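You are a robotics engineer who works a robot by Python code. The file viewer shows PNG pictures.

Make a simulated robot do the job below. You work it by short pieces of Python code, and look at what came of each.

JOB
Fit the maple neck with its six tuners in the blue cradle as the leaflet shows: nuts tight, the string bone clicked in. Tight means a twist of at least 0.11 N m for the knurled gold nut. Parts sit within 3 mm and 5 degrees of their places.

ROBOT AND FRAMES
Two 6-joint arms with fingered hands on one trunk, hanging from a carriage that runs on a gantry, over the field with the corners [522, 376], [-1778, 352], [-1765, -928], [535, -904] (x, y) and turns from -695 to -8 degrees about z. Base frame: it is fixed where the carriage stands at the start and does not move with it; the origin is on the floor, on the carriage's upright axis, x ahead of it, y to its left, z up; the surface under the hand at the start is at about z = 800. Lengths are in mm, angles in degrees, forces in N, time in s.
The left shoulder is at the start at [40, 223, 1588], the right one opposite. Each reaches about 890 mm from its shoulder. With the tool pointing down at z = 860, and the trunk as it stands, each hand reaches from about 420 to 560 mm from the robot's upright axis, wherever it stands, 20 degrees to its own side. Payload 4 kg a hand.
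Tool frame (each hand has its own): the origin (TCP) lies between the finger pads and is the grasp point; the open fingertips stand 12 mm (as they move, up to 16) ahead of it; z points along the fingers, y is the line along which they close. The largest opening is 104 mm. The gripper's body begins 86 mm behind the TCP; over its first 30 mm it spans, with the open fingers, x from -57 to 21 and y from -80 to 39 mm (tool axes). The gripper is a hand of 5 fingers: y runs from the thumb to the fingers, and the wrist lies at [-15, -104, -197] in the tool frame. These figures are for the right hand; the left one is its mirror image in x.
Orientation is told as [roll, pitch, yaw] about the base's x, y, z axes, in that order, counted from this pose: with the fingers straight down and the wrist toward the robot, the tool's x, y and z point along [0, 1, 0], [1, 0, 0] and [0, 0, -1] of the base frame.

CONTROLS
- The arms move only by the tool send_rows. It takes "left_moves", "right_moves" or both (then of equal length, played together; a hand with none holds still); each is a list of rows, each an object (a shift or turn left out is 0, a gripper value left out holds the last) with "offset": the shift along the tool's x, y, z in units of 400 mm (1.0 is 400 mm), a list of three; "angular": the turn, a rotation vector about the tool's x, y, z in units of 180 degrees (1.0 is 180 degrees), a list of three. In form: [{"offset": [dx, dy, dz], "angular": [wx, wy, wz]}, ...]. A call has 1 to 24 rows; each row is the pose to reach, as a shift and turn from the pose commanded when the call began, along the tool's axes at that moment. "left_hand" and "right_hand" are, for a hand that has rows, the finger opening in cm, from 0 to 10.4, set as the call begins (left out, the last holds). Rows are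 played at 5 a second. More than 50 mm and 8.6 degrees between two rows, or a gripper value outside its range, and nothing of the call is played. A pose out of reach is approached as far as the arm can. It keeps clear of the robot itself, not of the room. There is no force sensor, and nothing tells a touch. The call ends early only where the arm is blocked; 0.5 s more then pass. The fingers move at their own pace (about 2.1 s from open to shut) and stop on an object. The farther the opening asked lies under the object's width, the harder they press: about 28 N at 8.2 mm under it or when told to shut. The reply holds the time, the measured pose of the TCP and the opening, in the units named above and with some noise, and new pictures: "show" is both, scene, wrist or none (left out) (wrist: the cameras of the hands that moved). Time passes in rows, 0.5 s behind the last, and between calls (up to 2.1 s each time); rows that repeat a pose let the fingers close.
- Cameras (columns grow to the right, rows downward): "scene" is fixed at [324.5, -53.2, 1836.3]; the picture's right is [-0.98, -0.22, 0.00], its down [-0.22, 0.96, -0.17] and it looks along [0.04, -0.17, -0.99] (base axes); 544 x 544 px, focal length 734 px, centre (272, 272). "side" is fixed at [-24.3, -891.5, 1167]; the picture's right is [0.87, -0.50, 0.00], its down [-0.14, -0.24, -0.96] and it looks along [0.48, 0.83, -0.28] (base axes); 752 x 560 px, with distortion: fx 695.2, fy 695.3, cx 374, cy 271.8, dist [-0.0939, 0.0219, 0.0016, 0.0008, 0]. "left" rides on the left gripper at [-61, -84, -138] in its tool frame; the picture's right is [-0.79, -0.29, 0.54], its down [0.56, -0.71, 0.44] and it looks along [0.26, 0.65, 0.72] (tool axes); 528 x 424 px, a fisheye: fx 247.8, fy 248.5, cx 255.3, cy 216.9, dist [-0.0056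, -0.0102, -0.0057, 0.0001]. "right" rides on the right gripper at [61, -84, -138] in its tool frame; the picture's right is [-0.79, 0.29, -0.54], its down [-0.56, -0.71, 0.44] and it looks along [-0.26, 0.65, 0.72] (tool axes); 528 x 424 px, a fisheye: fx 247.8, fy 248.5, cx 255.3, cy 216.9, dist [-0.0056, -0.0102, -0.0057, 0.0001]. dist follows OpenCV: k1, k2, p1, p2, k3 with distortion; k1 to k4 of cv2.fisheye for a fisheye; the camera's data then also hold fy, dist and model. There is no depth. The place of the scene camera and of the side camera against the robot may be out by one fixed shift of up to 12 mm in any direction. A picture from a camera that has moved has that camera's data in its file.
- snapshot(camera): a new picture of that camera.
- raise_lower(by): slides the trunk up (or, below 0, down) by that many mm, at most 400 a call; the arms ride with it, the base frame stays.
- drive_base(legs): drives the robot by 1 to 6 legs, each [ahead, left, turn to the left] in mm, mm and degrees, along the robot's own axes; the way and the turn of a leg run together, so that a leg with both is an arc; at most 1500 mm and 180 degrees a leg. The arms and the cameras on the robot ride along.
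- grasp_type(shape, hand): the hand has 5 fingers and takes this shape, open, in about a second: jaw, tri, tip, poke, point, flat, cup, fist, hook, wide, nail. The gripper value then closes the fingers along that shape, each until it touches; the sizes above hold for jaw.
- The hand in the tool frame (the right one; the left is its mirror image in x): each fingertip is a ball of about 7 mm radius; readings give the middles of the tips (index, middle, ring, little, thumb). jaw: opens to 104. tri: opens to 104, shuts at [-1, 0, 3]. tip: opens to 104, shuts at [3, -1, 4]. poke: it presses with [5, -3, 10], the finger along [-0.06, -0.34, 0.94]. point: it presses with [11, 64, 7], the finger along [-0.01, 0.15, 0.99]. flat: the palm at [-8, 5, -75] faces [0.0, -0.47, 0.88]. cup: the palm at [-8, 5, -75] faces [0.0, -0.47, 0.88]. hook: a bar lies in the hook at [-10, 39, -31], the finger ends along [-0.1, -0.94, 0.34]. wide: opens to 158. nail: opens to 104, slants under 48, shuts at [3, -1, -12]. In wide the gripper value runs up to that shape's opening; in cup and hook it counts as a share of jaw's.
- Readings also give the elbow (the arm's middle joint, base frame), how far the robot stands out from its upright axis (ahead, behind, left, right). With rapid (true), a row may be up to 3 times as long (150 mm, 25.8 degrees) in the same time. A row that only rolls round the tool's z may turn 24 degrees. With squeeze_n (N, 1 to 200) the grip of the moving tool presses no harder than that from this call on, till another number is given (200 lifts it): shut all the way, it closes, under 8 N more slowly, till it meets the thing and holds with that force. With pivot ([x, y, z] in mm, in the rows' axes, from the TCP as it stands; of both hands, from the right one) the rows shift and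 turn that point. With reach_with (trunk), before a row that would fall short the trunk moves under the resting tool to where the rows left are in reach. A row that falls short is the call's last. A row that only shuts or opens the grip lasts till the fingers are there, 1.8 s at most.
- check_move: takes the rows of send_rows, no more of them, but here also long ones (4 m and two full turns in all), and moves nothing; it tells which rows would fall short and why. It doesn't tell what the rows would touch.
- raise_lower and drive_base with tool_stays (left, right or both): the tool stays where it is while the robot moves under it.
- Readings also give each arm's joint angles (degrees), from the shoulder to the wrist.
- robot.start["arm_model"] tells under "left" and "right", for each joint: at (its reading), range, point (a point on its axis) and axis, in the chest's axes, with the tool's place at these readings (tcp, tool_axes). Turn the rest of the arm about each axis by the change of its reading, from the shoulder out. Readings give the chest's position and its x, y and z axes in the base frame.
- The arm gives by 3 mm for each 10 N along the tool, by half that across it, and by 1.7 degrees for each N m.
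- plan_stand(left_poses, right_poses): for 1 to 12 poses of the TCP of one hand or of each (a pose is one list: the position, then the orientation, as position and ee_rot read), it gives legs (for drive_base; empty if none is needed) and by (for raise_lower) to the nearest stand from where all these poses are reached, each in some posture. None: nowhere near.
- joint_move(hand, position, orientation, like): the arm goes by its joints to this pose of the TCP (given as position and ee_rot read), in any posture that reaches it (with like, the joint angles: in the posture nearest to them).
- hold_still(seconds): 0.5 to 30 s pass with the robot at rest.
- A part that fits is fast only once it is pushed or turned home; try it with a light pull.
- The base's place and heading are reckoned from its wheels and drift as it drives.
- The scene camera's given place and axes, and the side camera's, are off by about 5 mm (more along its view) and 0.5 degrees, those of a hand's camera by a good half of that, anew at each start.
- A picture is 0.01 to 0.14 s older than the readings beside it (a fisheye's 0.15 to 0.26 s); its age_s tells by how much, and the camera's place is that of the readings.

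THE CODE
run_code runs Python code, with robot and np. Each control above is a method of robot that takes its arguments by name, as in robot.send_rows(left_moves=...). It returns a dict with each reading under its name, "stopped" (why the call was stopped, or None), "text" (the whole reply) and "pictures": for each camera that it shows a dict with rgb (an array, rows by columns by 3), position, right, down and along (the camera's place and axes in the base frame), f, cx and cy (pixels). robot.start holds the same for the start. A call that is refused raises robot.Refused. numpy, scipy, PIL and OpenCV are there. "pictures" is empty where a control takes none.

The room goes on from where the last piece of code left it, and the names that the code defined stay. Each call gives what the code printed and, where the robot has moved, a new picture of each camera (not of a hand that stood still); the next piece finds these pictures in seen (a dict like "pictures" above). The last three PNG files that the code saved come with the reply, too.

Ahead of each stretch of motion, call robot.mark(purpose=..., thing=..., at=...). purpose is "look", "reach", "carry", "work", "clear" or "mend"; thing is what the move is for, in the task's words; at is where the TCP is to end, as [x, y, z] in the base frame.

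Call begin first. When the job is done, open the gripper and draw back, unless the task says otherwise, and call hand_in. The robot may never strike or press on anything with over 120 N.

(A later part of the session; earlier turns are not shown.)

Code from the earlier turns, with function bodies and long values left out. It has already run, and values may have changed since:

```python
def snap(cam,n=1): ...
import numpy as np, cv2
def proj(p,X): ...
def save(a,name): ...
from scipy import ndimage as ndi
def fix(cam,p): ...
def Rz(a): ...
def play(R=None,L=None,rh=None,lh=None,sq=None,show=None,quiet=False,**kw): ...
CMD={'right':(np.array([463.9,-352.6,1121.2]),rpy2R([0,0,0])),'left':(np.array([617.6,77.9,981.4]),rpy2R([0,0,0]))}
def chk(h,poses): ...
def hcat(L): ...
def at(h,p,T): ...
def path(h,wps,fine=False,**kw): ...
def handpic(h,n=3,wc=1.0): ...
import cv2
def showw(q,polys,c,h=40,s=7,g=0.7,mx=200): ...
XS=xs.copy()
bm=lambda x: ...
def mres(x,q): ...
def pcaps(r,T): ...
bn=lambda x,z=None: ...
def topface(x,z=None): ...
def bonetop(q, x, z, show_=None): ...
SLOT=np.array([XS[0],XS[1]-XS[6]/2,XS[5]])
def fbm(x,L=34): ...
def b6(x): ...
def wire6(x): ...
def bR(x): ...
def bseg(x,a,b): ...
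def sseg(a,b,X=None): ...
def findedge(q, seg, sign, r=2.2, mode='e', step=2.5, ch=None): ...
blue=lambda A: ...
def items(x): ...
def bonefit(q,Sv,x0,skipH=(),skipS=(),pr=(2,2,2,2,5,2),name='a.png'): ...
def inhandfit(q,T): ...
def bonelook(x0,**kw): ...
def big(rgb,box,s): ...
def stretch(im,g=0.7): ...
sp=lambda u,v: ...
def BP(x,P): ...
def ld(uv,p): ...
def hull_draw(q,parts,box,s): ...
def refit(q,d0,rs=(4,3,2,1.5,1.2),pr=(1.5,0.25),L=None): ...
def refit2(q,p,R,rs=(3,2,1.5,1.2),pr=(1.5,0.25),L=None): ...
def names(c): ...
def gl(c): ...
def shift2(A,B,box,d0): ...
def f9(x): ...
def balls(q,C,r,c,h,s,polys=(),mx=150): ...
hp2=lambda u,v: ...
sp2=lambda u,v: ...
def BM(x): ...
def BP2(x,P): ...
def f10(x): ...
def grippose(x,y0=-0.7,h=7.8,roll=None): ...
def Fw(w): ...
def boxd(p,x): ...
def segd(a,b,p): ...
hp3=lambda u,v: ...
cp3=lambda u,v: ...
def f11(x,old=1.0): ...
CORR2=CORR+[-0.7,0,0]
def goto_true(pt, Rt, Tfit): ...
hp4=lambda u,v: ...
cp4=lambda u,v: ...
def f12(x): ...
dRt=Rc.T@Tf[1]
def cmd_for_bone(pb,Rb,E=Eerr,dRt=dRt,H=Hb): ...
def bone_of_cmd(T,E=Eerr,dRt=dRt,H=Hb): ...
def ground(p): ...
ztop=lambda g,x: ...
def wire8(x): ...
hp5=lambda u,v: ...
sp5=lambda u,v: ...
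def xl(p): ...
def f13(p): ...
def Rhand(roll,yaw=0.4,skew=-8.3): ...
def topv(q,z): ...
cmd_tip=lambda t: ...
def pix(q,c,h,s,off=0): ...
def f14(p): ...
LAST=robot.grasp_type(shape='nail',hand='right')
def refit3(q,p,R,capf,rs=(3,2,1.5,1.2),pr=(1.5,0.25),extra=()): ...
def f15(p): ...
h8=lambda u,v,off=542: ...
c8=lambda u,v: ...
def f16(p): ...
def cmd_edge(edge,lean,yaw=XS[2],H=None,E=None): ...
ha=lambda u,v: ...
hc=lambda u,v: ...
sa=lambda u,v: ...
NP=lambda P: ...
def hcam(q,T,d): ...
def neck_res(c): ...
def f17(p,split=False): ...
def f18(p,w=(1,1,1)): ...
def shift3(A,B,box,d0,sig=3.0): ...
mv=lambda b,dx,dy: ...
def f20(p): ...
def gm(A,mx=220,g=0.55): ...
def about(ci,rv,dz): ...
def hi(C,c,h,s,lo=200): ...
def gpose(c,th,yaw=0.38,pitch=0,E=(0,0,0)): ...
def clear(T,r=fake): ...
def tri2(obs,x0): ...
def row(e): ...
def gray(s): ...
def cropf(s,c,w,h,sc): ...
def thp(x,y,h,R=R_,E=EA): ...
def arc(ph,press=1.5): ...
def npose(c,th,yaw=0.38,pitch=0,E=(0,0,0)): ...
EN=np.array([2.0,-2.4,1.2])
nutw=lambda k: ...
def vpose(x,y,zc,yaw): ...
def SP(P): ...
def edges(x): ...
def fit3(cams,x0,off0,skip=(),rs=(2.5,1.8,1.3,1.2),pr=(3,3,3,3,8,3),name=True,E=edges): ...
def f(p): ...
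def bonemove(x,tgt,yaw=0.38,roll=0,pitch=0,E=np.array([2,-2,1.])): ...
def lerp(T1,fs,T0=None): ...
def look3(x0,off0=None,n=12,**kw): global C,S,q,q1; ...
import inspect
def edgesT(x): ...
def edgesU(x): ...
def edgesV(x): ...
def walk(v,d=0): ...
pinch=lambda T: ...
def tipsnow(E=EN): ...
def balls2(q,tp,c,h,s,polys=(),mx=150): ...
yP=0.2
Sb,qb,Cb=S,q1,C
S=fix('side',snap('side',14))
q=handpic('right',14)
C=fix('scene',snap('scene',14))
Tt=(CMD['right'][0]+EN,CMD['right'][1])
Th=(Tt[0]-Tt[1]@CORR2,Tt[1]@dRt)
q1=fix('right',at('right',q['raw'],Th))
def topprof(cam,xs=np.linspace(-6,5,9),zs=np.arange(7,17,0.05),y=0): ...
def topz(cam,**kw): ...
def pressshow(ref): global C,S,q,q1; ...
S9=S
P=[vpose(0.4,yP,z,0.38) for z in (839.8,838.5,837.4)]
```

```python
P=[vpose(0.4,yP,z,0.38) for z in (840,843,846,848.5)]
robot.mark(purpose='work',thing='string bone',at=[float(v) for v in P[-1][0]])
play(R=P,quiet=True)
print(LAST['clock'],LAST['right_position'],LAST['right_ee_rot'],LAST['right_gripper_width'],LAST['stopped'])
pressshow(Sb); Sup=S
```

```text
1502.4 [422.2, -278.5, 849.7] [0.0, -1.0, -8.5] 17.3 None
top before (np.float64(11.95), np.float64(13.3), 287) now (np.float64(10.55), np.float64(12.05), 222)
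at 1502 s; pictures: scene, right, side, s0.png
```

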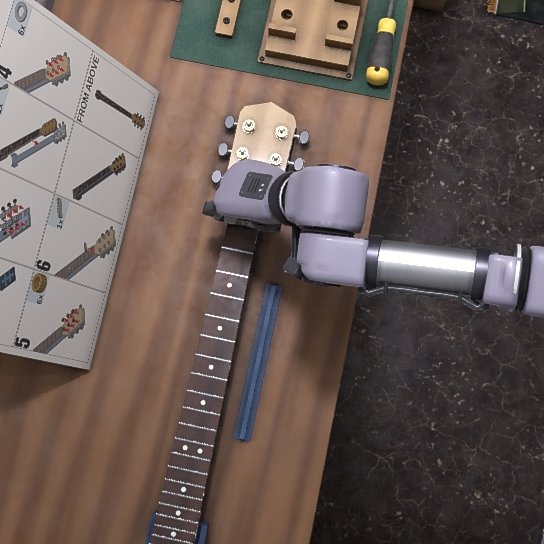

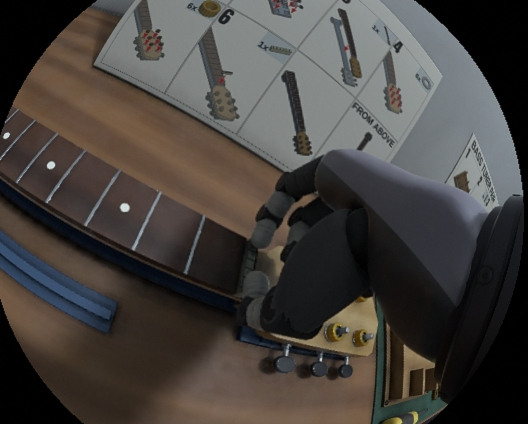

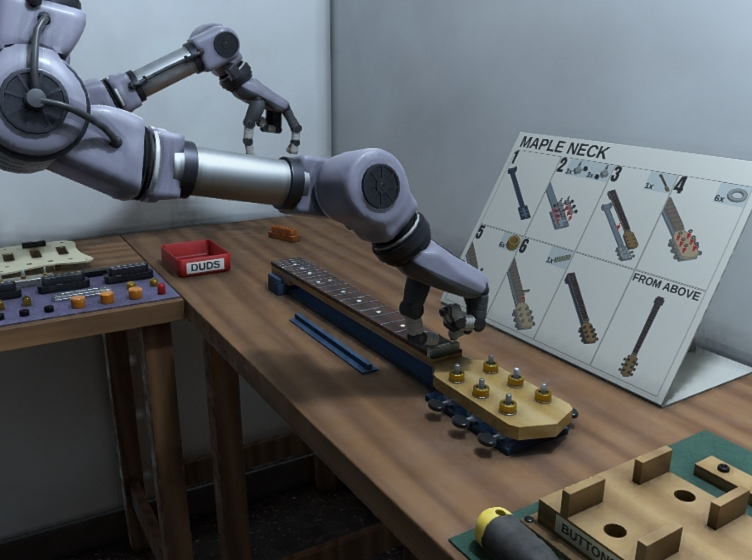

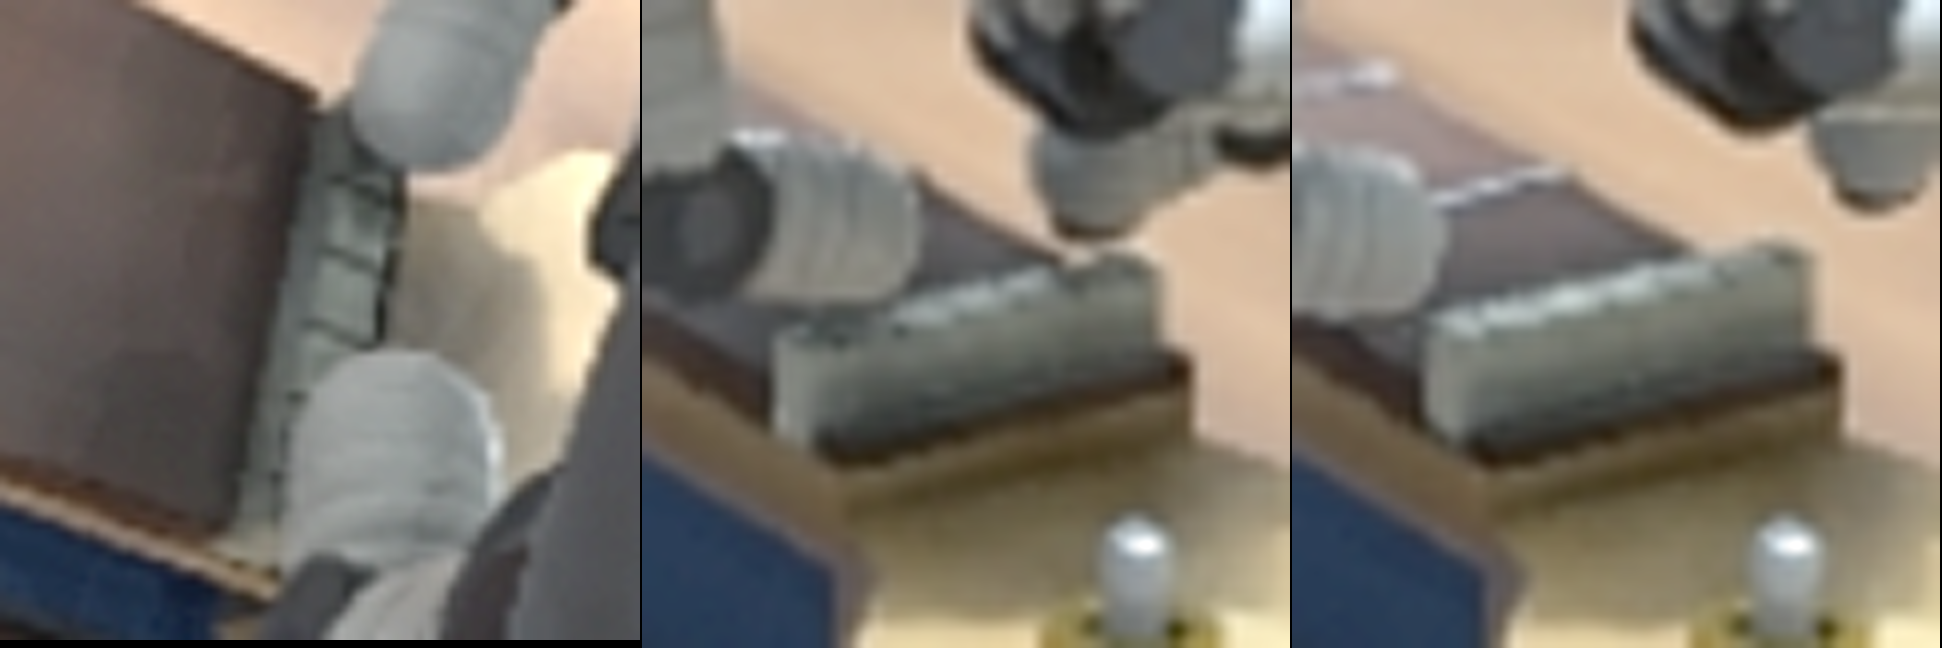

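```python
yG=-0.2
P=[vpose(0.5,yG,z,0.38) for z in (848.7,848.7,848.5,847.5,845,842,839.8,838.4)]
robot.mark(purpose='work',thing='string bone (light pull check)',at=[float(v) for v in P[-1][0]])
play(R=P,rh=49,quiet=True)
print(LAST['clock'],LAST['right_position'],LAST['right_gripper_width'],LAST['stopped'])
pressshow(Sup)
tp=tipsnow(); print(((tp-SLOT)@Rz(XS[2])).round(2))
```

```text
1505.0 [421.2, -278.9, 839.4] 49.2 None
top before (np.float64(10.55), np.float64(12.05), 222) now (np.float64(10.6), np.float64(12.0), 284)
[[ 31.27  -1.62  11.42]
 [-32.99  -0.35  10.42]]
at 1505 s; pictures: scene, right, side, s0.png
```

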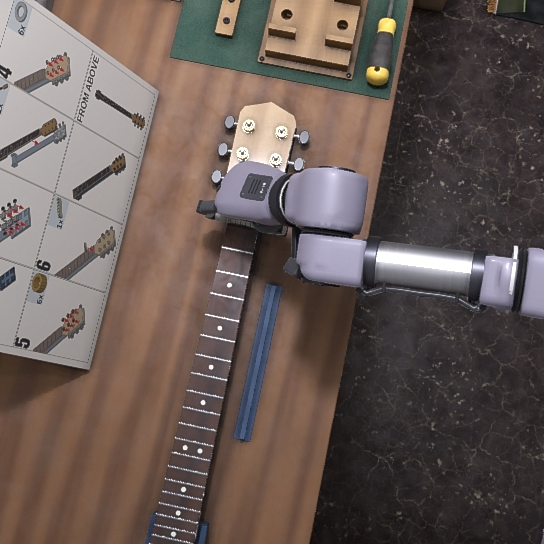

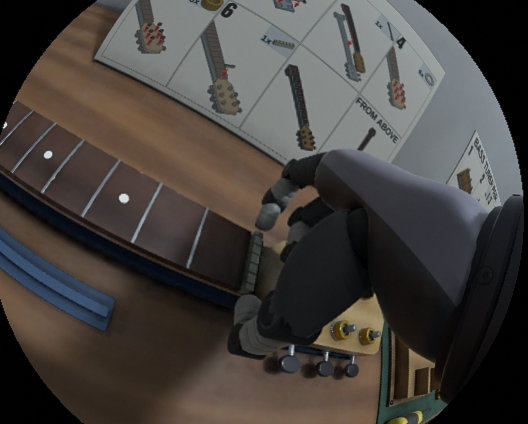

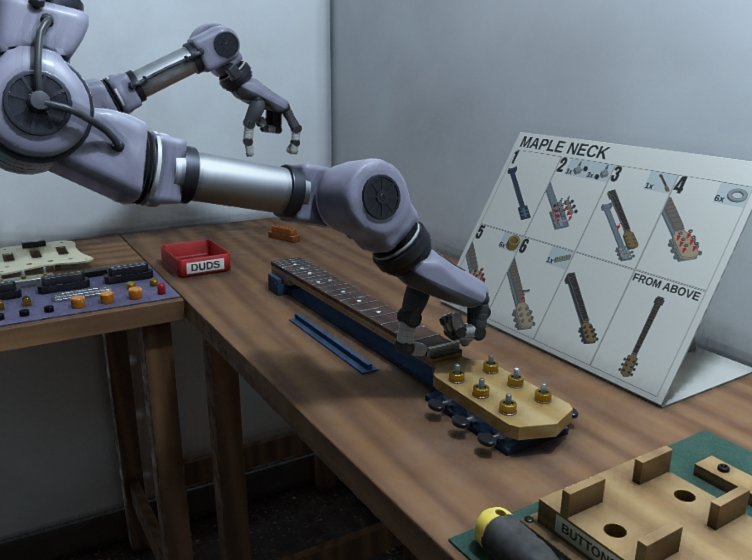

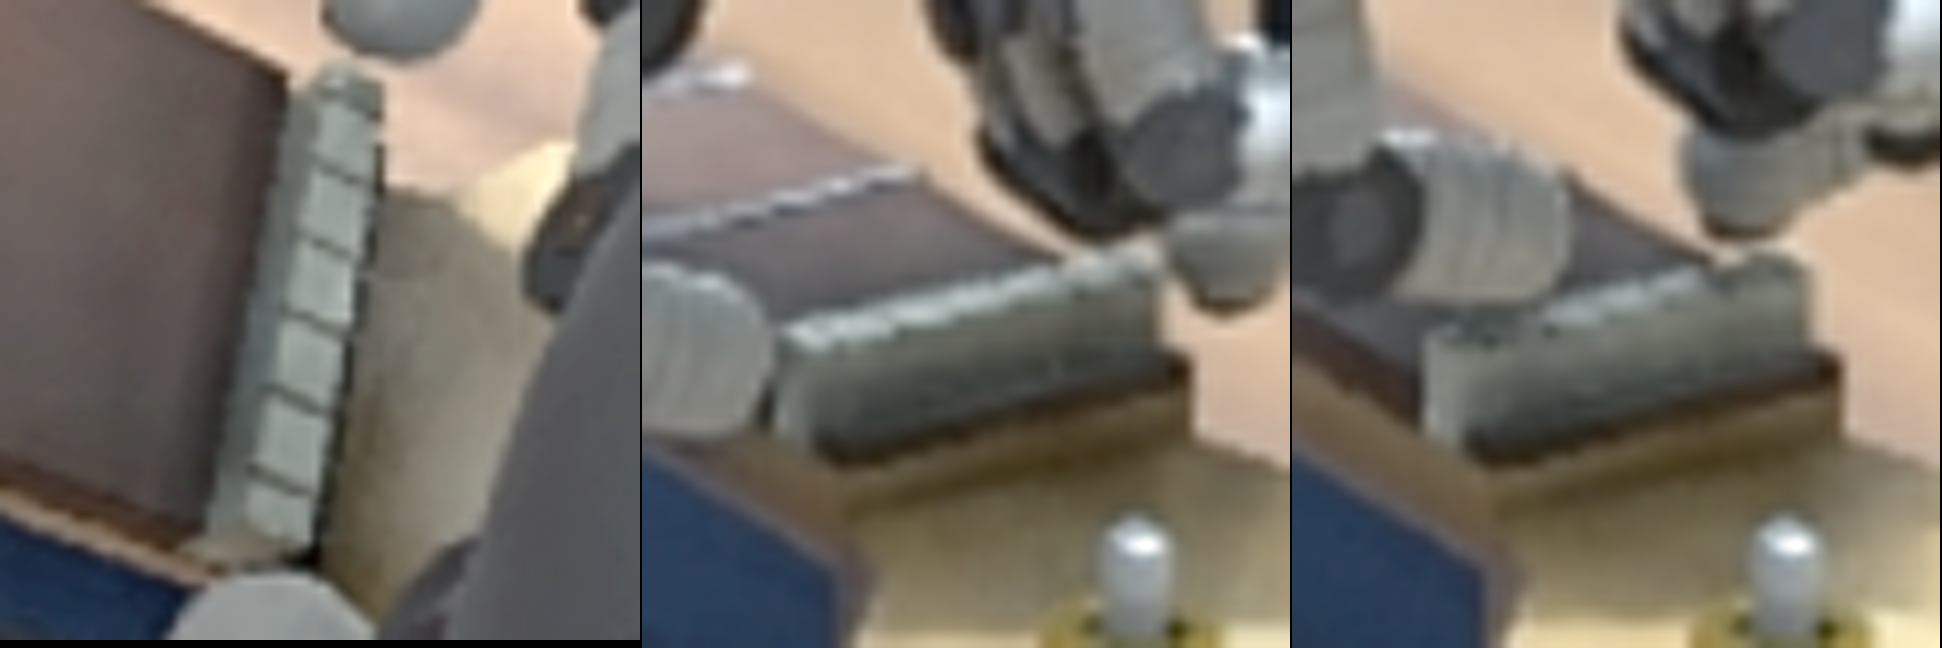

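```python
Spre=S
P=[vpose(0.7,0.1,838.4,2.2)]*6
play(R=P,rh=31,sq=2,quiet=True)
print(LAST['clock'],LAST['right_position'],LAST['right_gripper_width'],LAST['stopped'])
pressshow(Spre); Sg=S
```

```text
1506.3 [421.2, -278.3, 839.2] 40.2 None
top before (np.float64(10.6), np.float64(12.0), 284) now (np.float64(10.6), np.float64(12.0), 267)
at 1506 s; pictures: scene, right, side, s0.png
```

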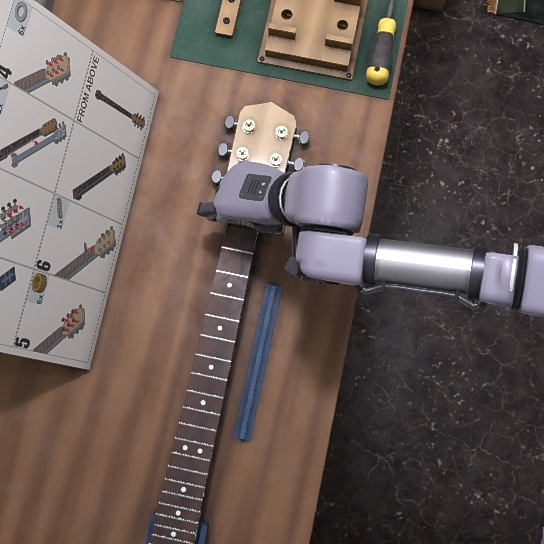

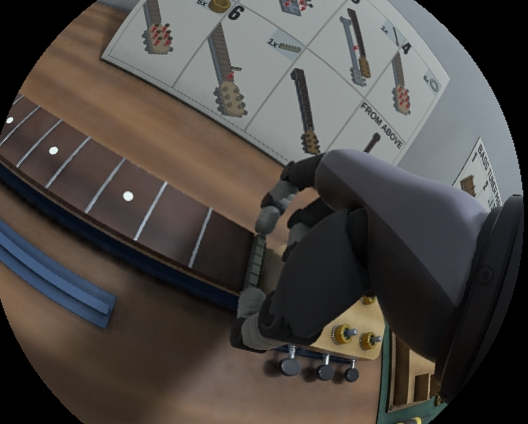

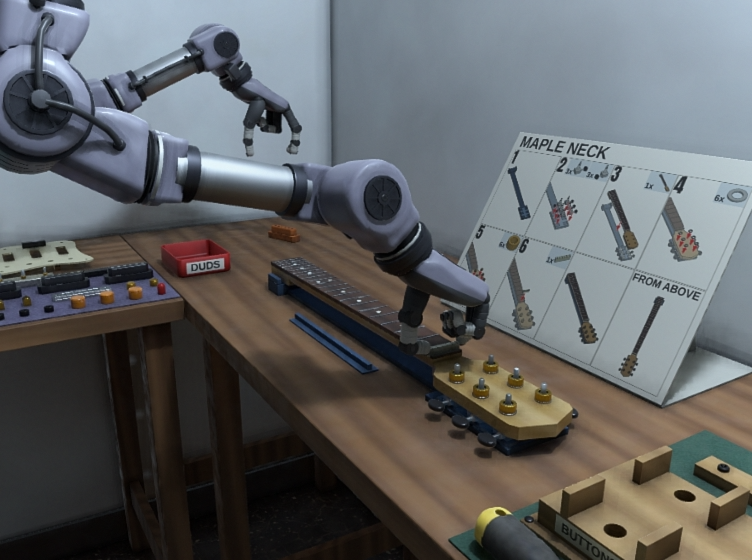

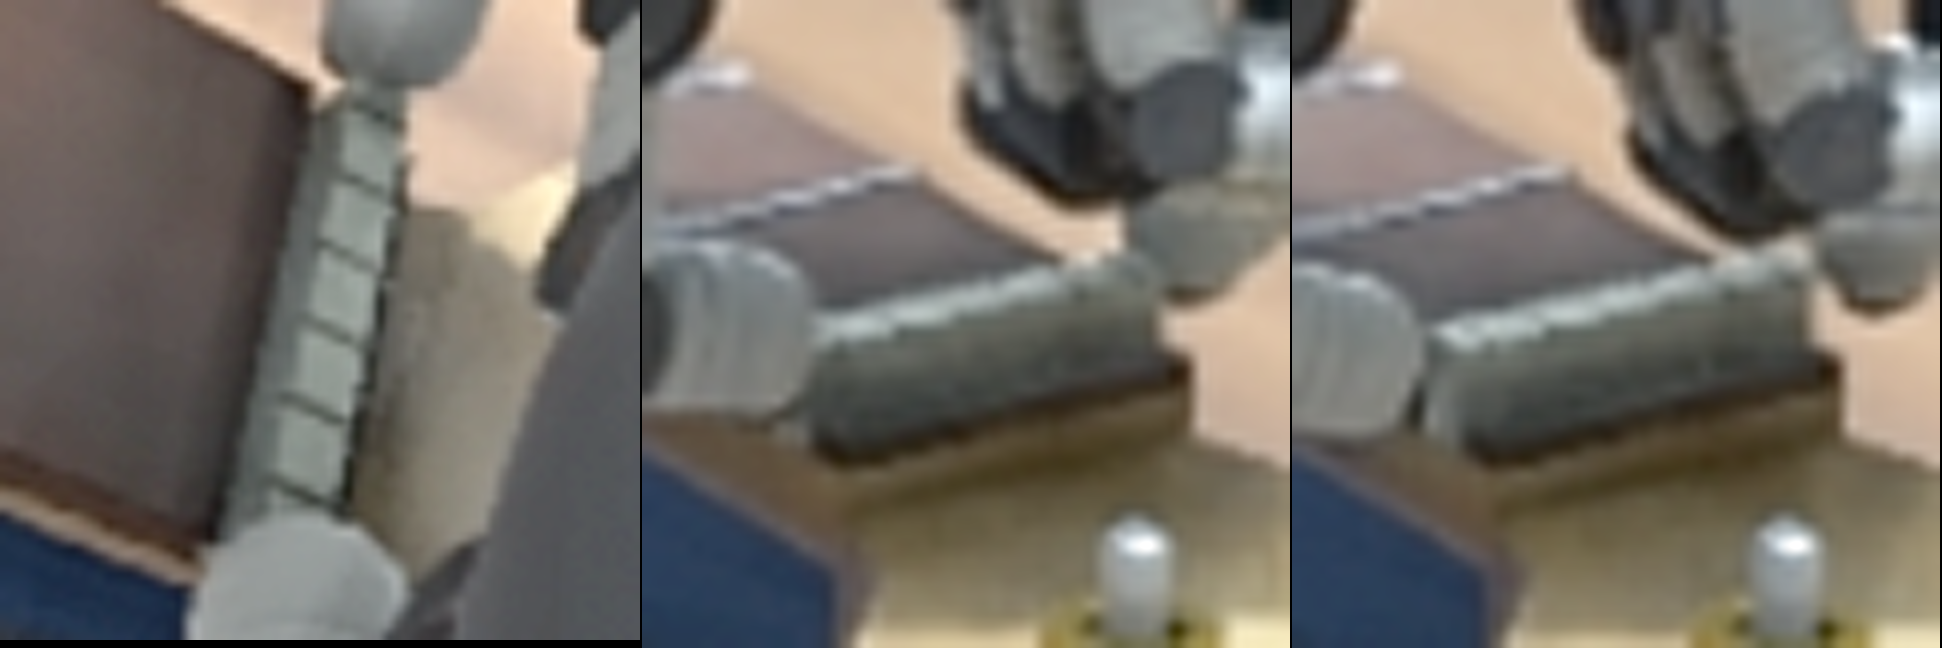

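```python
P=[vpose(0.7,0.1,z,2.2) for z in (839.4,840.4,841.4)]
play(R=P,quiet=True)
print(LAST['clock'],LAST['right_position'],LAST['right_gripper_width'],LAST['stopped'])
pressshow(Sg)
```

```text
1507.4 [421.6, -278.9, 842.2] 39.2 None
top before (np.float64(10.6), np.float64(12.0), 267) now (np.float64(10.65), np.float64(12.05), 272)
at 1507 s; pictures: scene, side, s0.png
```

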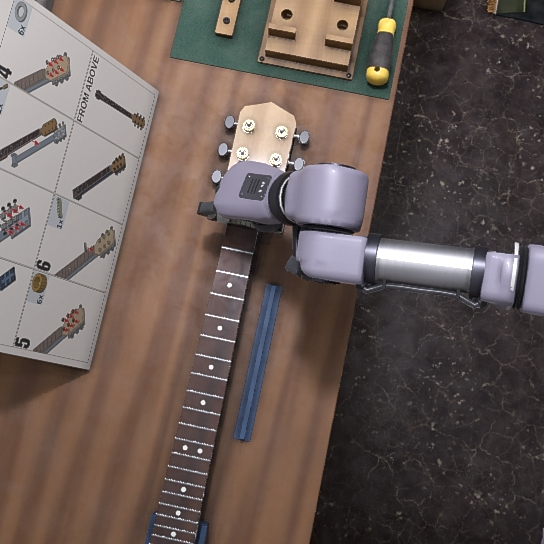

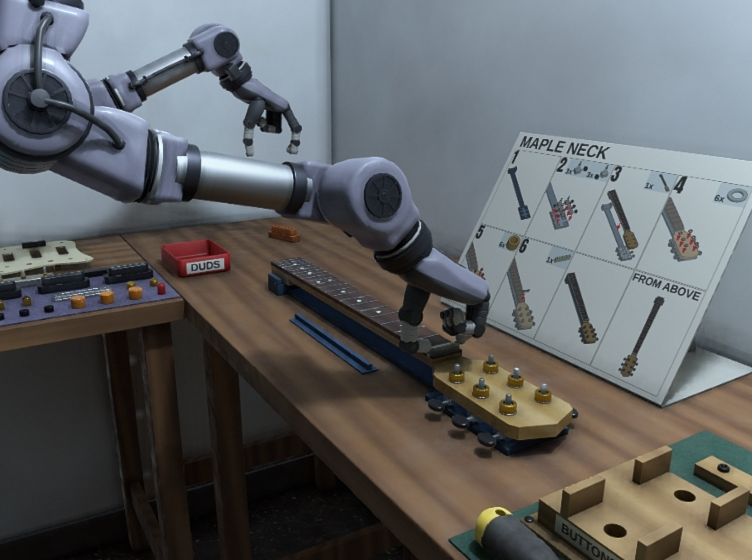

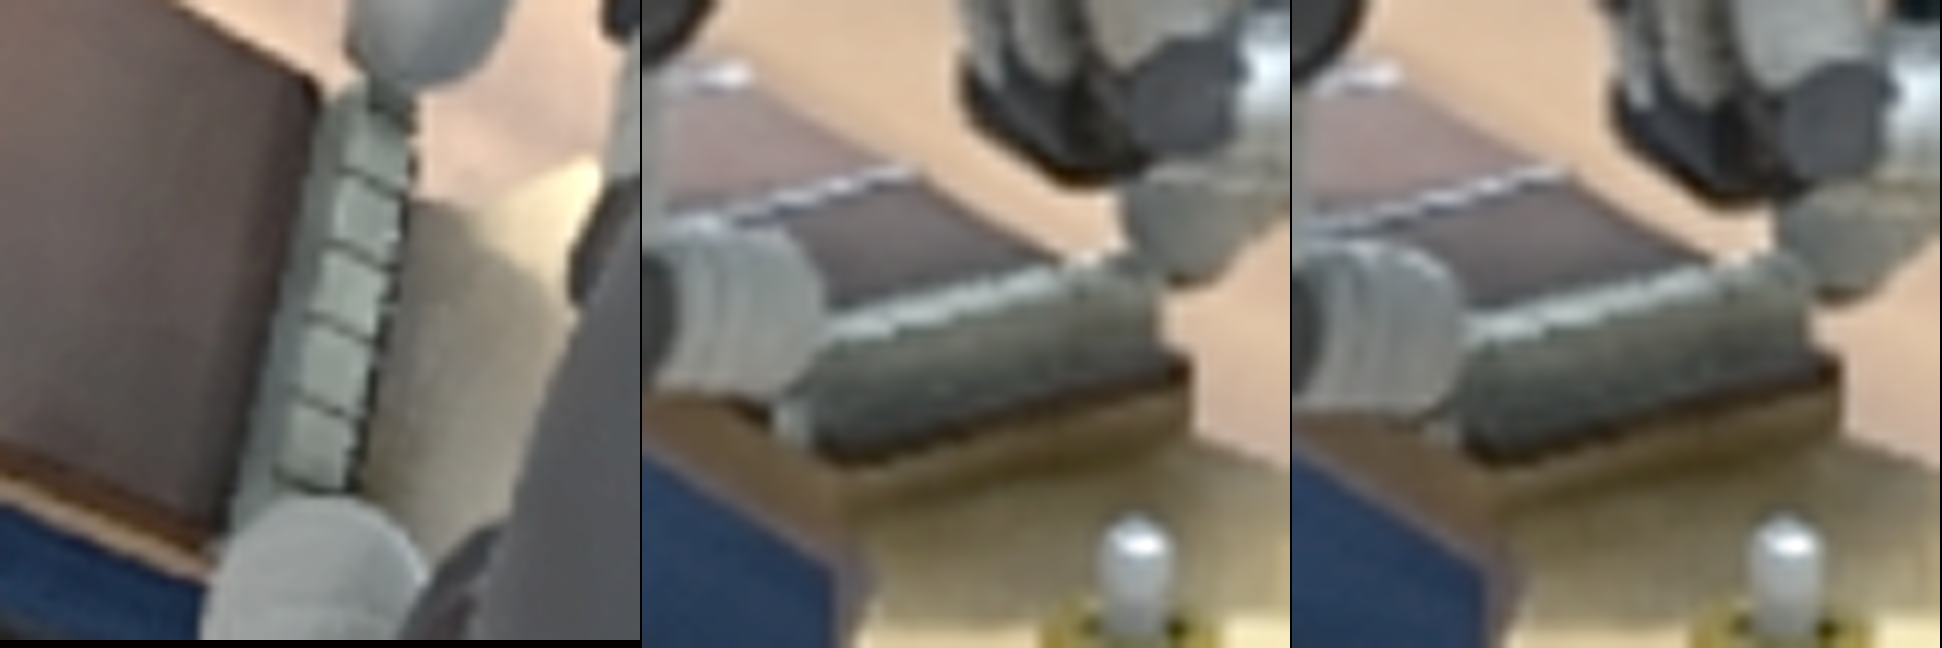

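```python
print({k:LAST[k] for k in LAST if k.startswith('base') or k.startswith('chest') or 'elbow' in k})
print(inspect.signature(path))
p0,R0_=CMD['right']
for tgt in ([345,-290,975],[360,-300,975],[375,-310,970]):
    T=(np.array(tgt,float),R0_)
    P=[(p0,R0_),(p0+[0,0,3],R0_),(p0+[0,0,12],R0_),(p0+[-1,0,28],R0_),(p0+[-6,-1,50],R0_)]+lerp(T,[0.25,0.52,0.76,0.93,1.0],T0=(p0+[-6,-1,50],R0_))
    r_=chk('right',P); print(tgt,r_)
    if 'every row is in reach' in str(r_): break
Pback=P
```

```text
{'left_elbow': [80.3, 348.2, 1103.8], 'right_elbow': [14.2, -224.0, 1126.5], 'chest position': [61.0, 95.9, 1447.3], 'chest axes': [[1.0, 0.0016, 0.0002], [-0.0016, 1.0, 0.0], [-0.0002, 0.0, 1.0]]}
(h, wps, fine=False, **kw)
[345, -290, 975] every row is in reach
at 1507 s; pictures: scene, side
```

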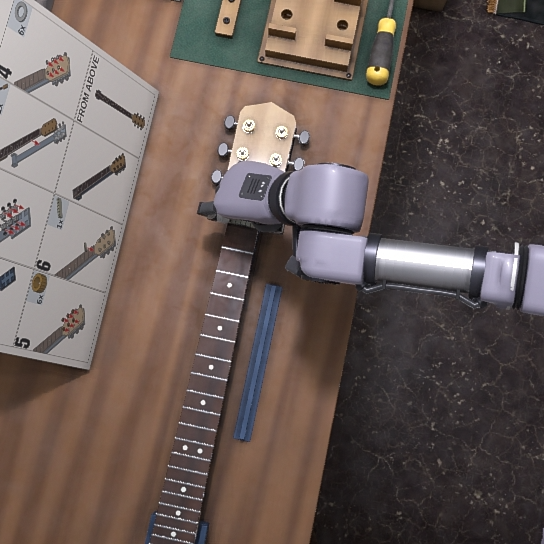

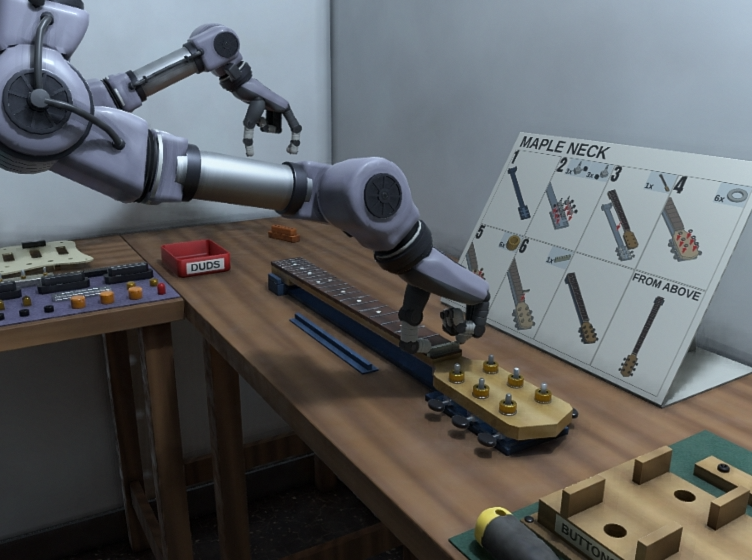

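```python
robot.mark(purpose='clear',thing='string bone',at=[345,-290,975])
play(R=Pback[:5],rh=50,sq=200,quiet=True)
play(R=Pback[5:],rh=90,quiet=True)
print(LAST['clock'],LAST['right_position'],LAST['right_gripper_width'],LAST['stopped'])
S=fix('side',snap('side',20)); C=fix('scene',snap('scene',20))
print('top',topz(S))
save(hcat([showw(S,[],SLOT+[0,-55,7],h=100,s=5,mx=220,g=0.8),showw(C,[],SLOT+[0,-60,7],h=83,s=6,mx=255,g=1.0)]),'s0.png')
save(hcat([showw(S,[],SLOT+[0,0,7],h=27,s=14,mx=170),showw(C,[],SLOT+[0,0,7],h=23,s=16,mx=230)]),'s1.png')
```

```text
1511.0 [346.3, -290.0, 978.7] 89.9 None
top (np.float64(10.35), np.float64(11.95), 643)
at 1511 s; pictures: scene, right, side, s0.png, s1.png
```

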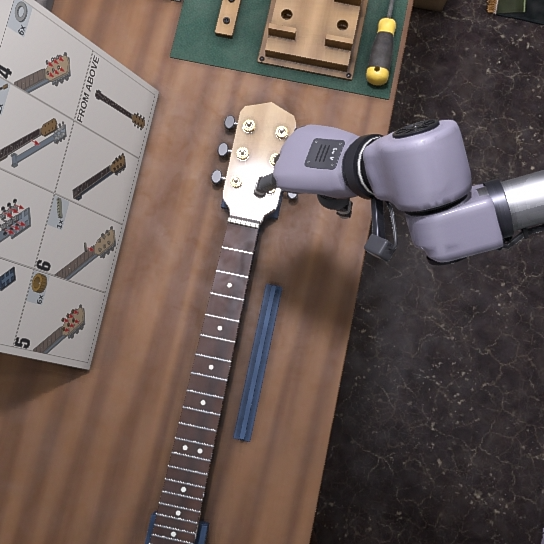

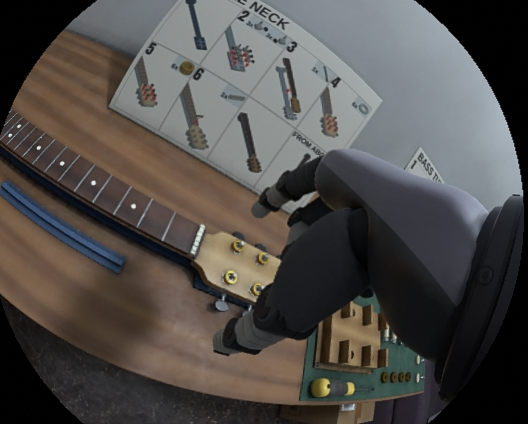

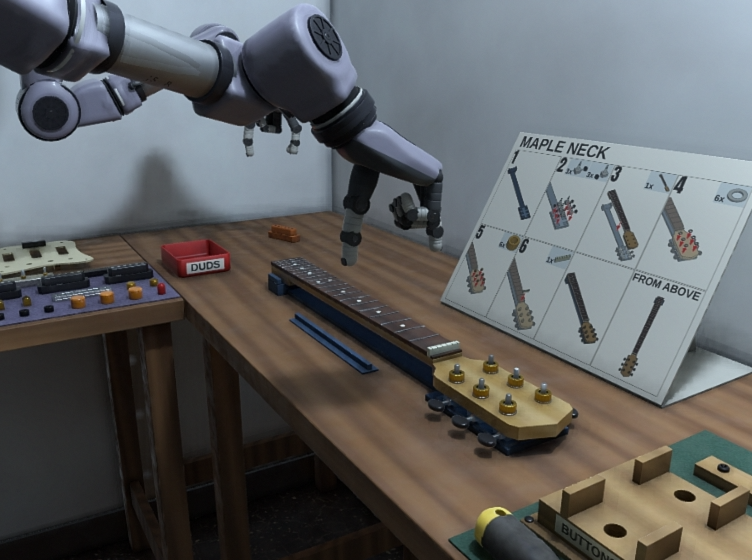

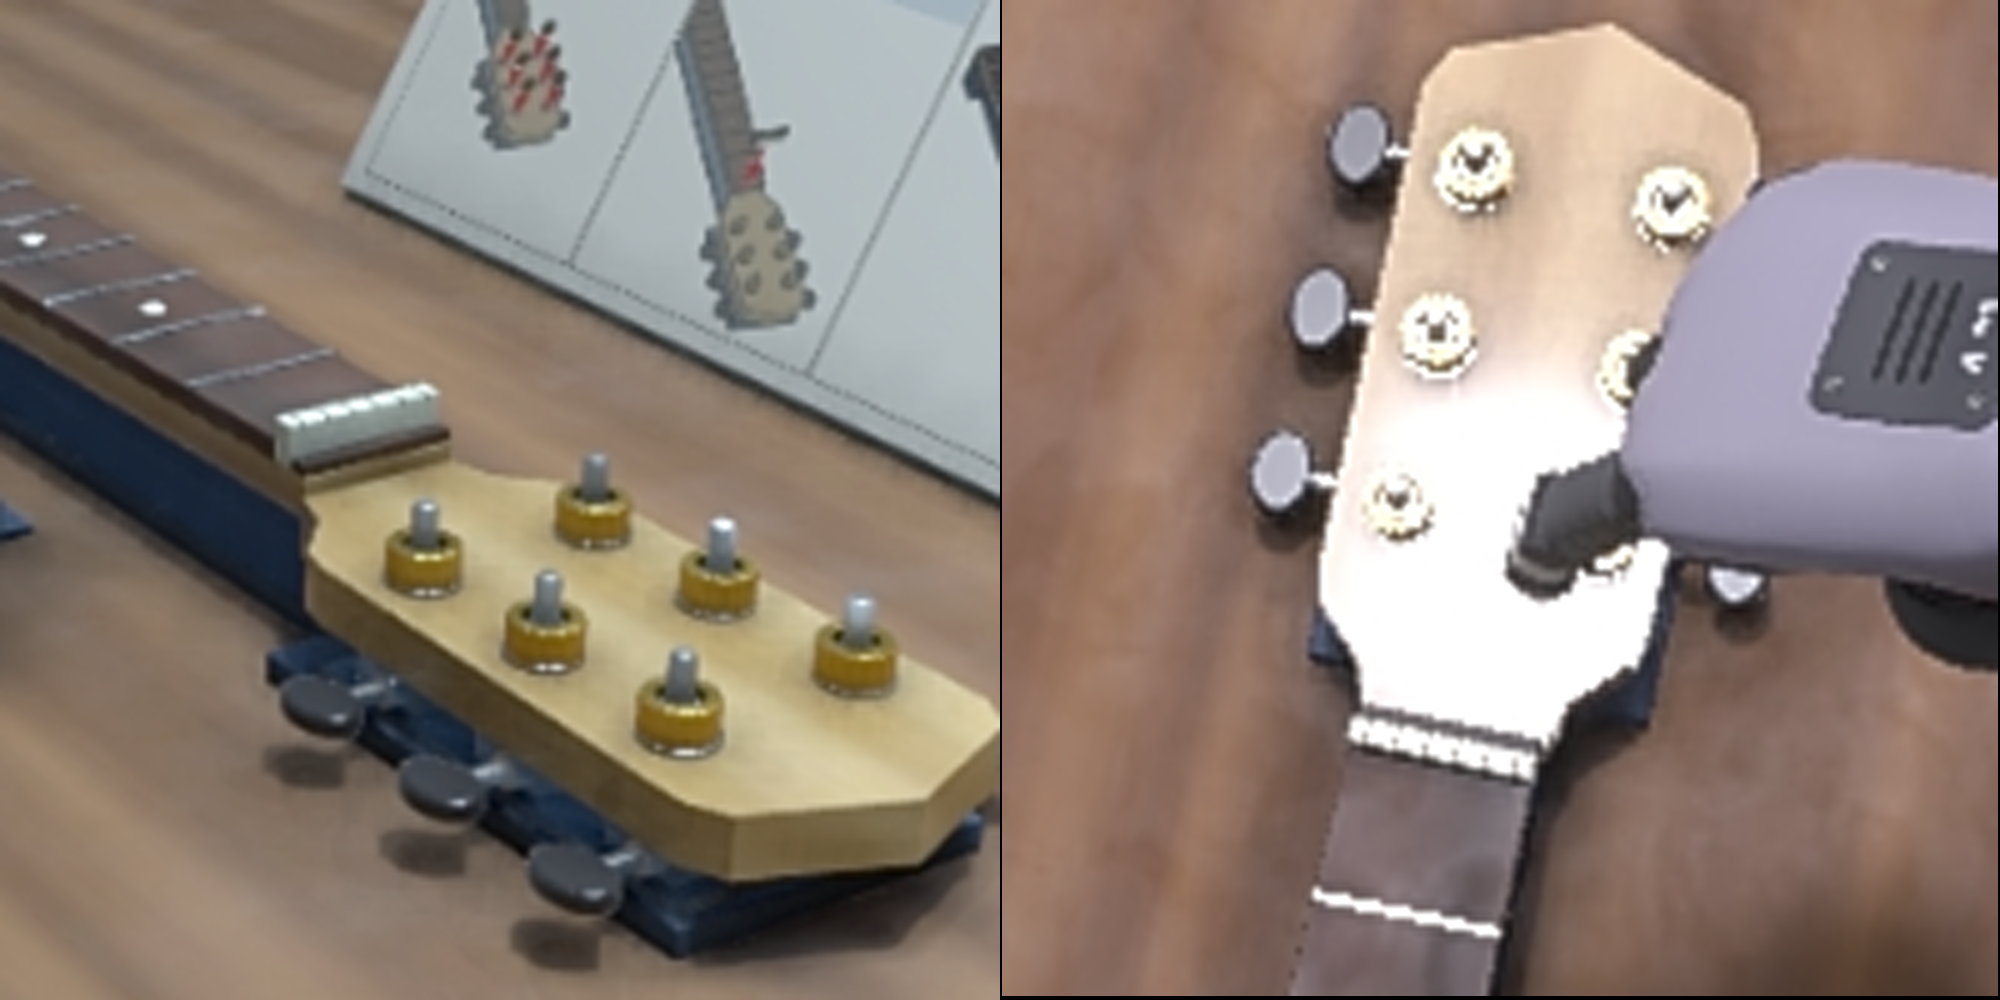

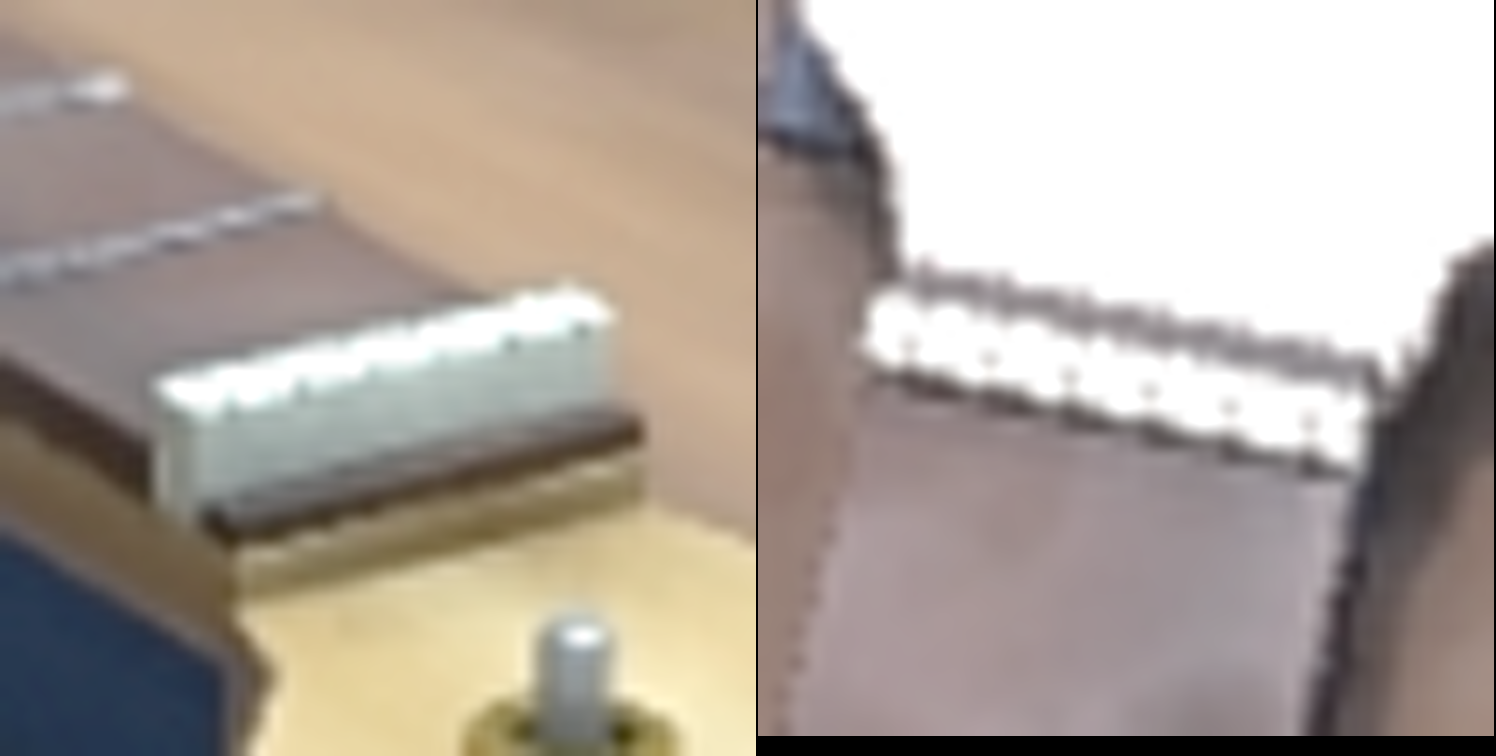

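```python
st=robot.start['pictures']
up=lambda a,s:cv2.resize(np.clip(np.asarray(a),0,255).astype(np.uint8),None,fx=s,fy=s,interpolation=cv2.INTER_CUBIC)
s_now=robot.snapshot(camera='side'); c_now=robot.snapshot(camera='scene')
g=lambda r,k:(r['pictures'][k]['rgb'] if 'pictures' in r else r['rgb'])
save(hcat([up(st['scene']['rgb'],1.7),up(g(c_now,'scene'),1.7)]),'s0.png')
save(hcat([up(st['side']['rgb'],1.3),up(g(s_now,'side'),1.3)]),'s1.png')
```

```text
at 1511 s; pictures: s0.png, s1.png
```

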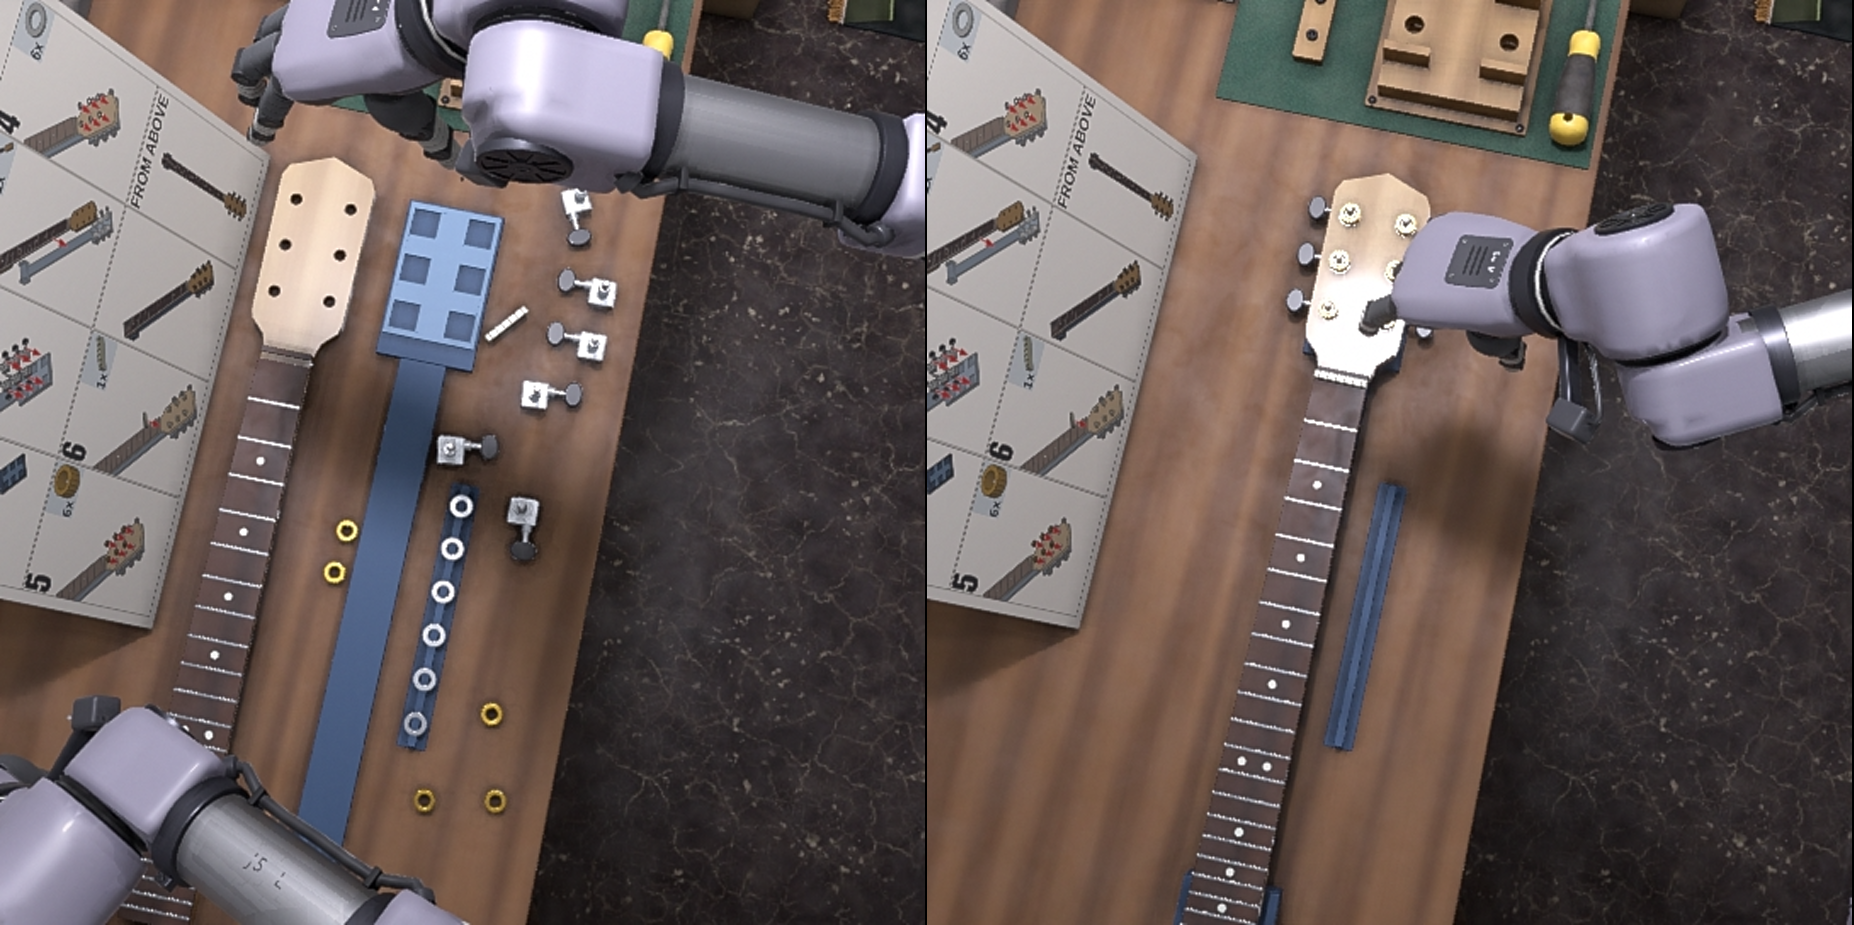

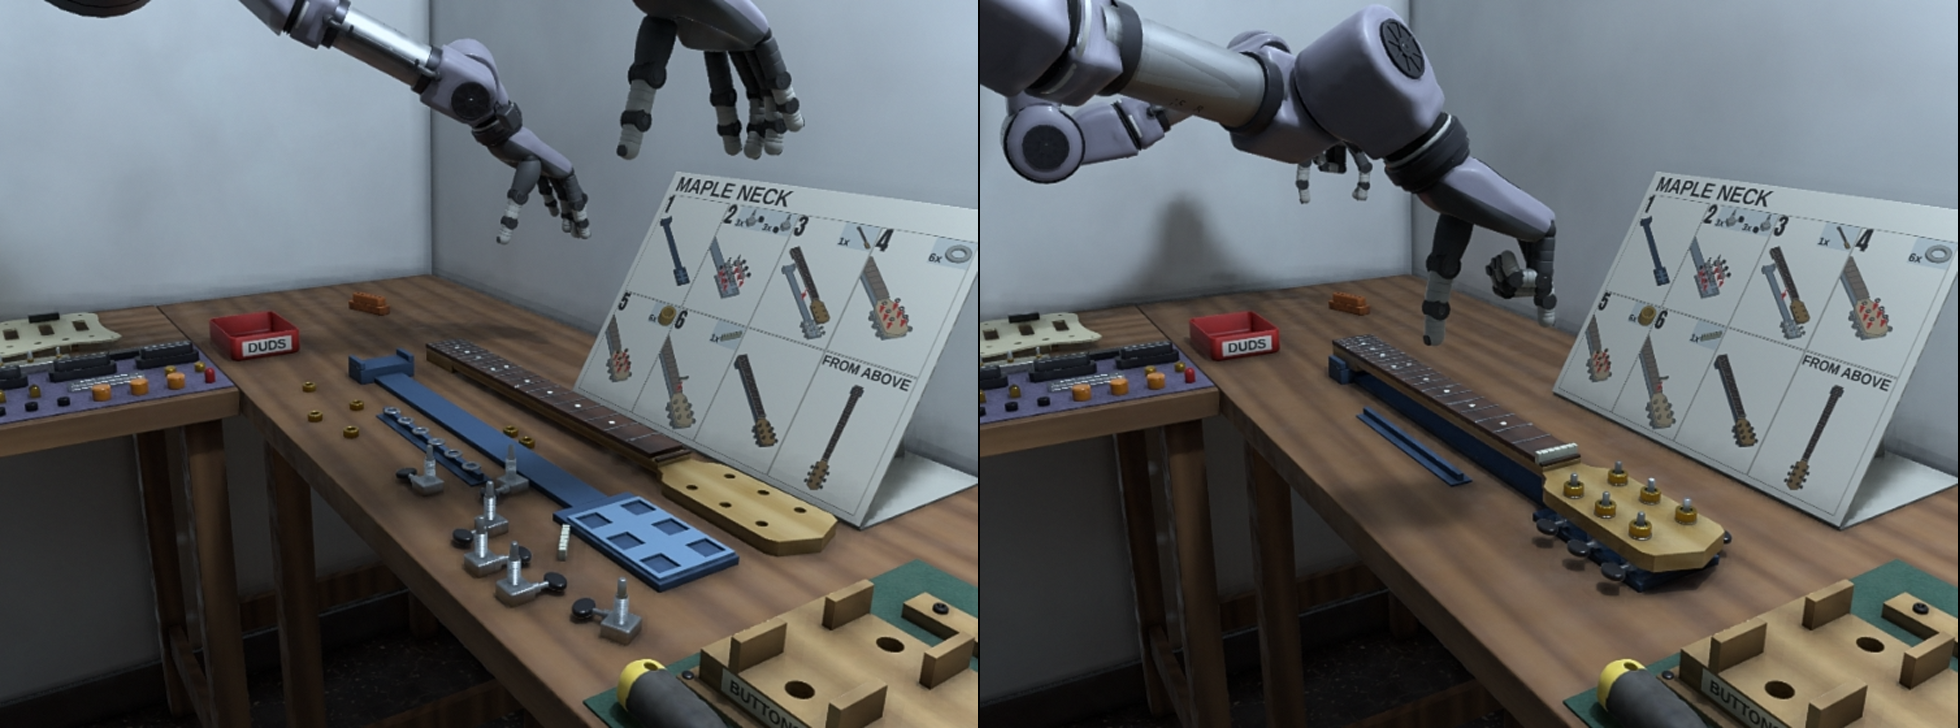

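Request:
hand_in()

```text
Handed in.
```

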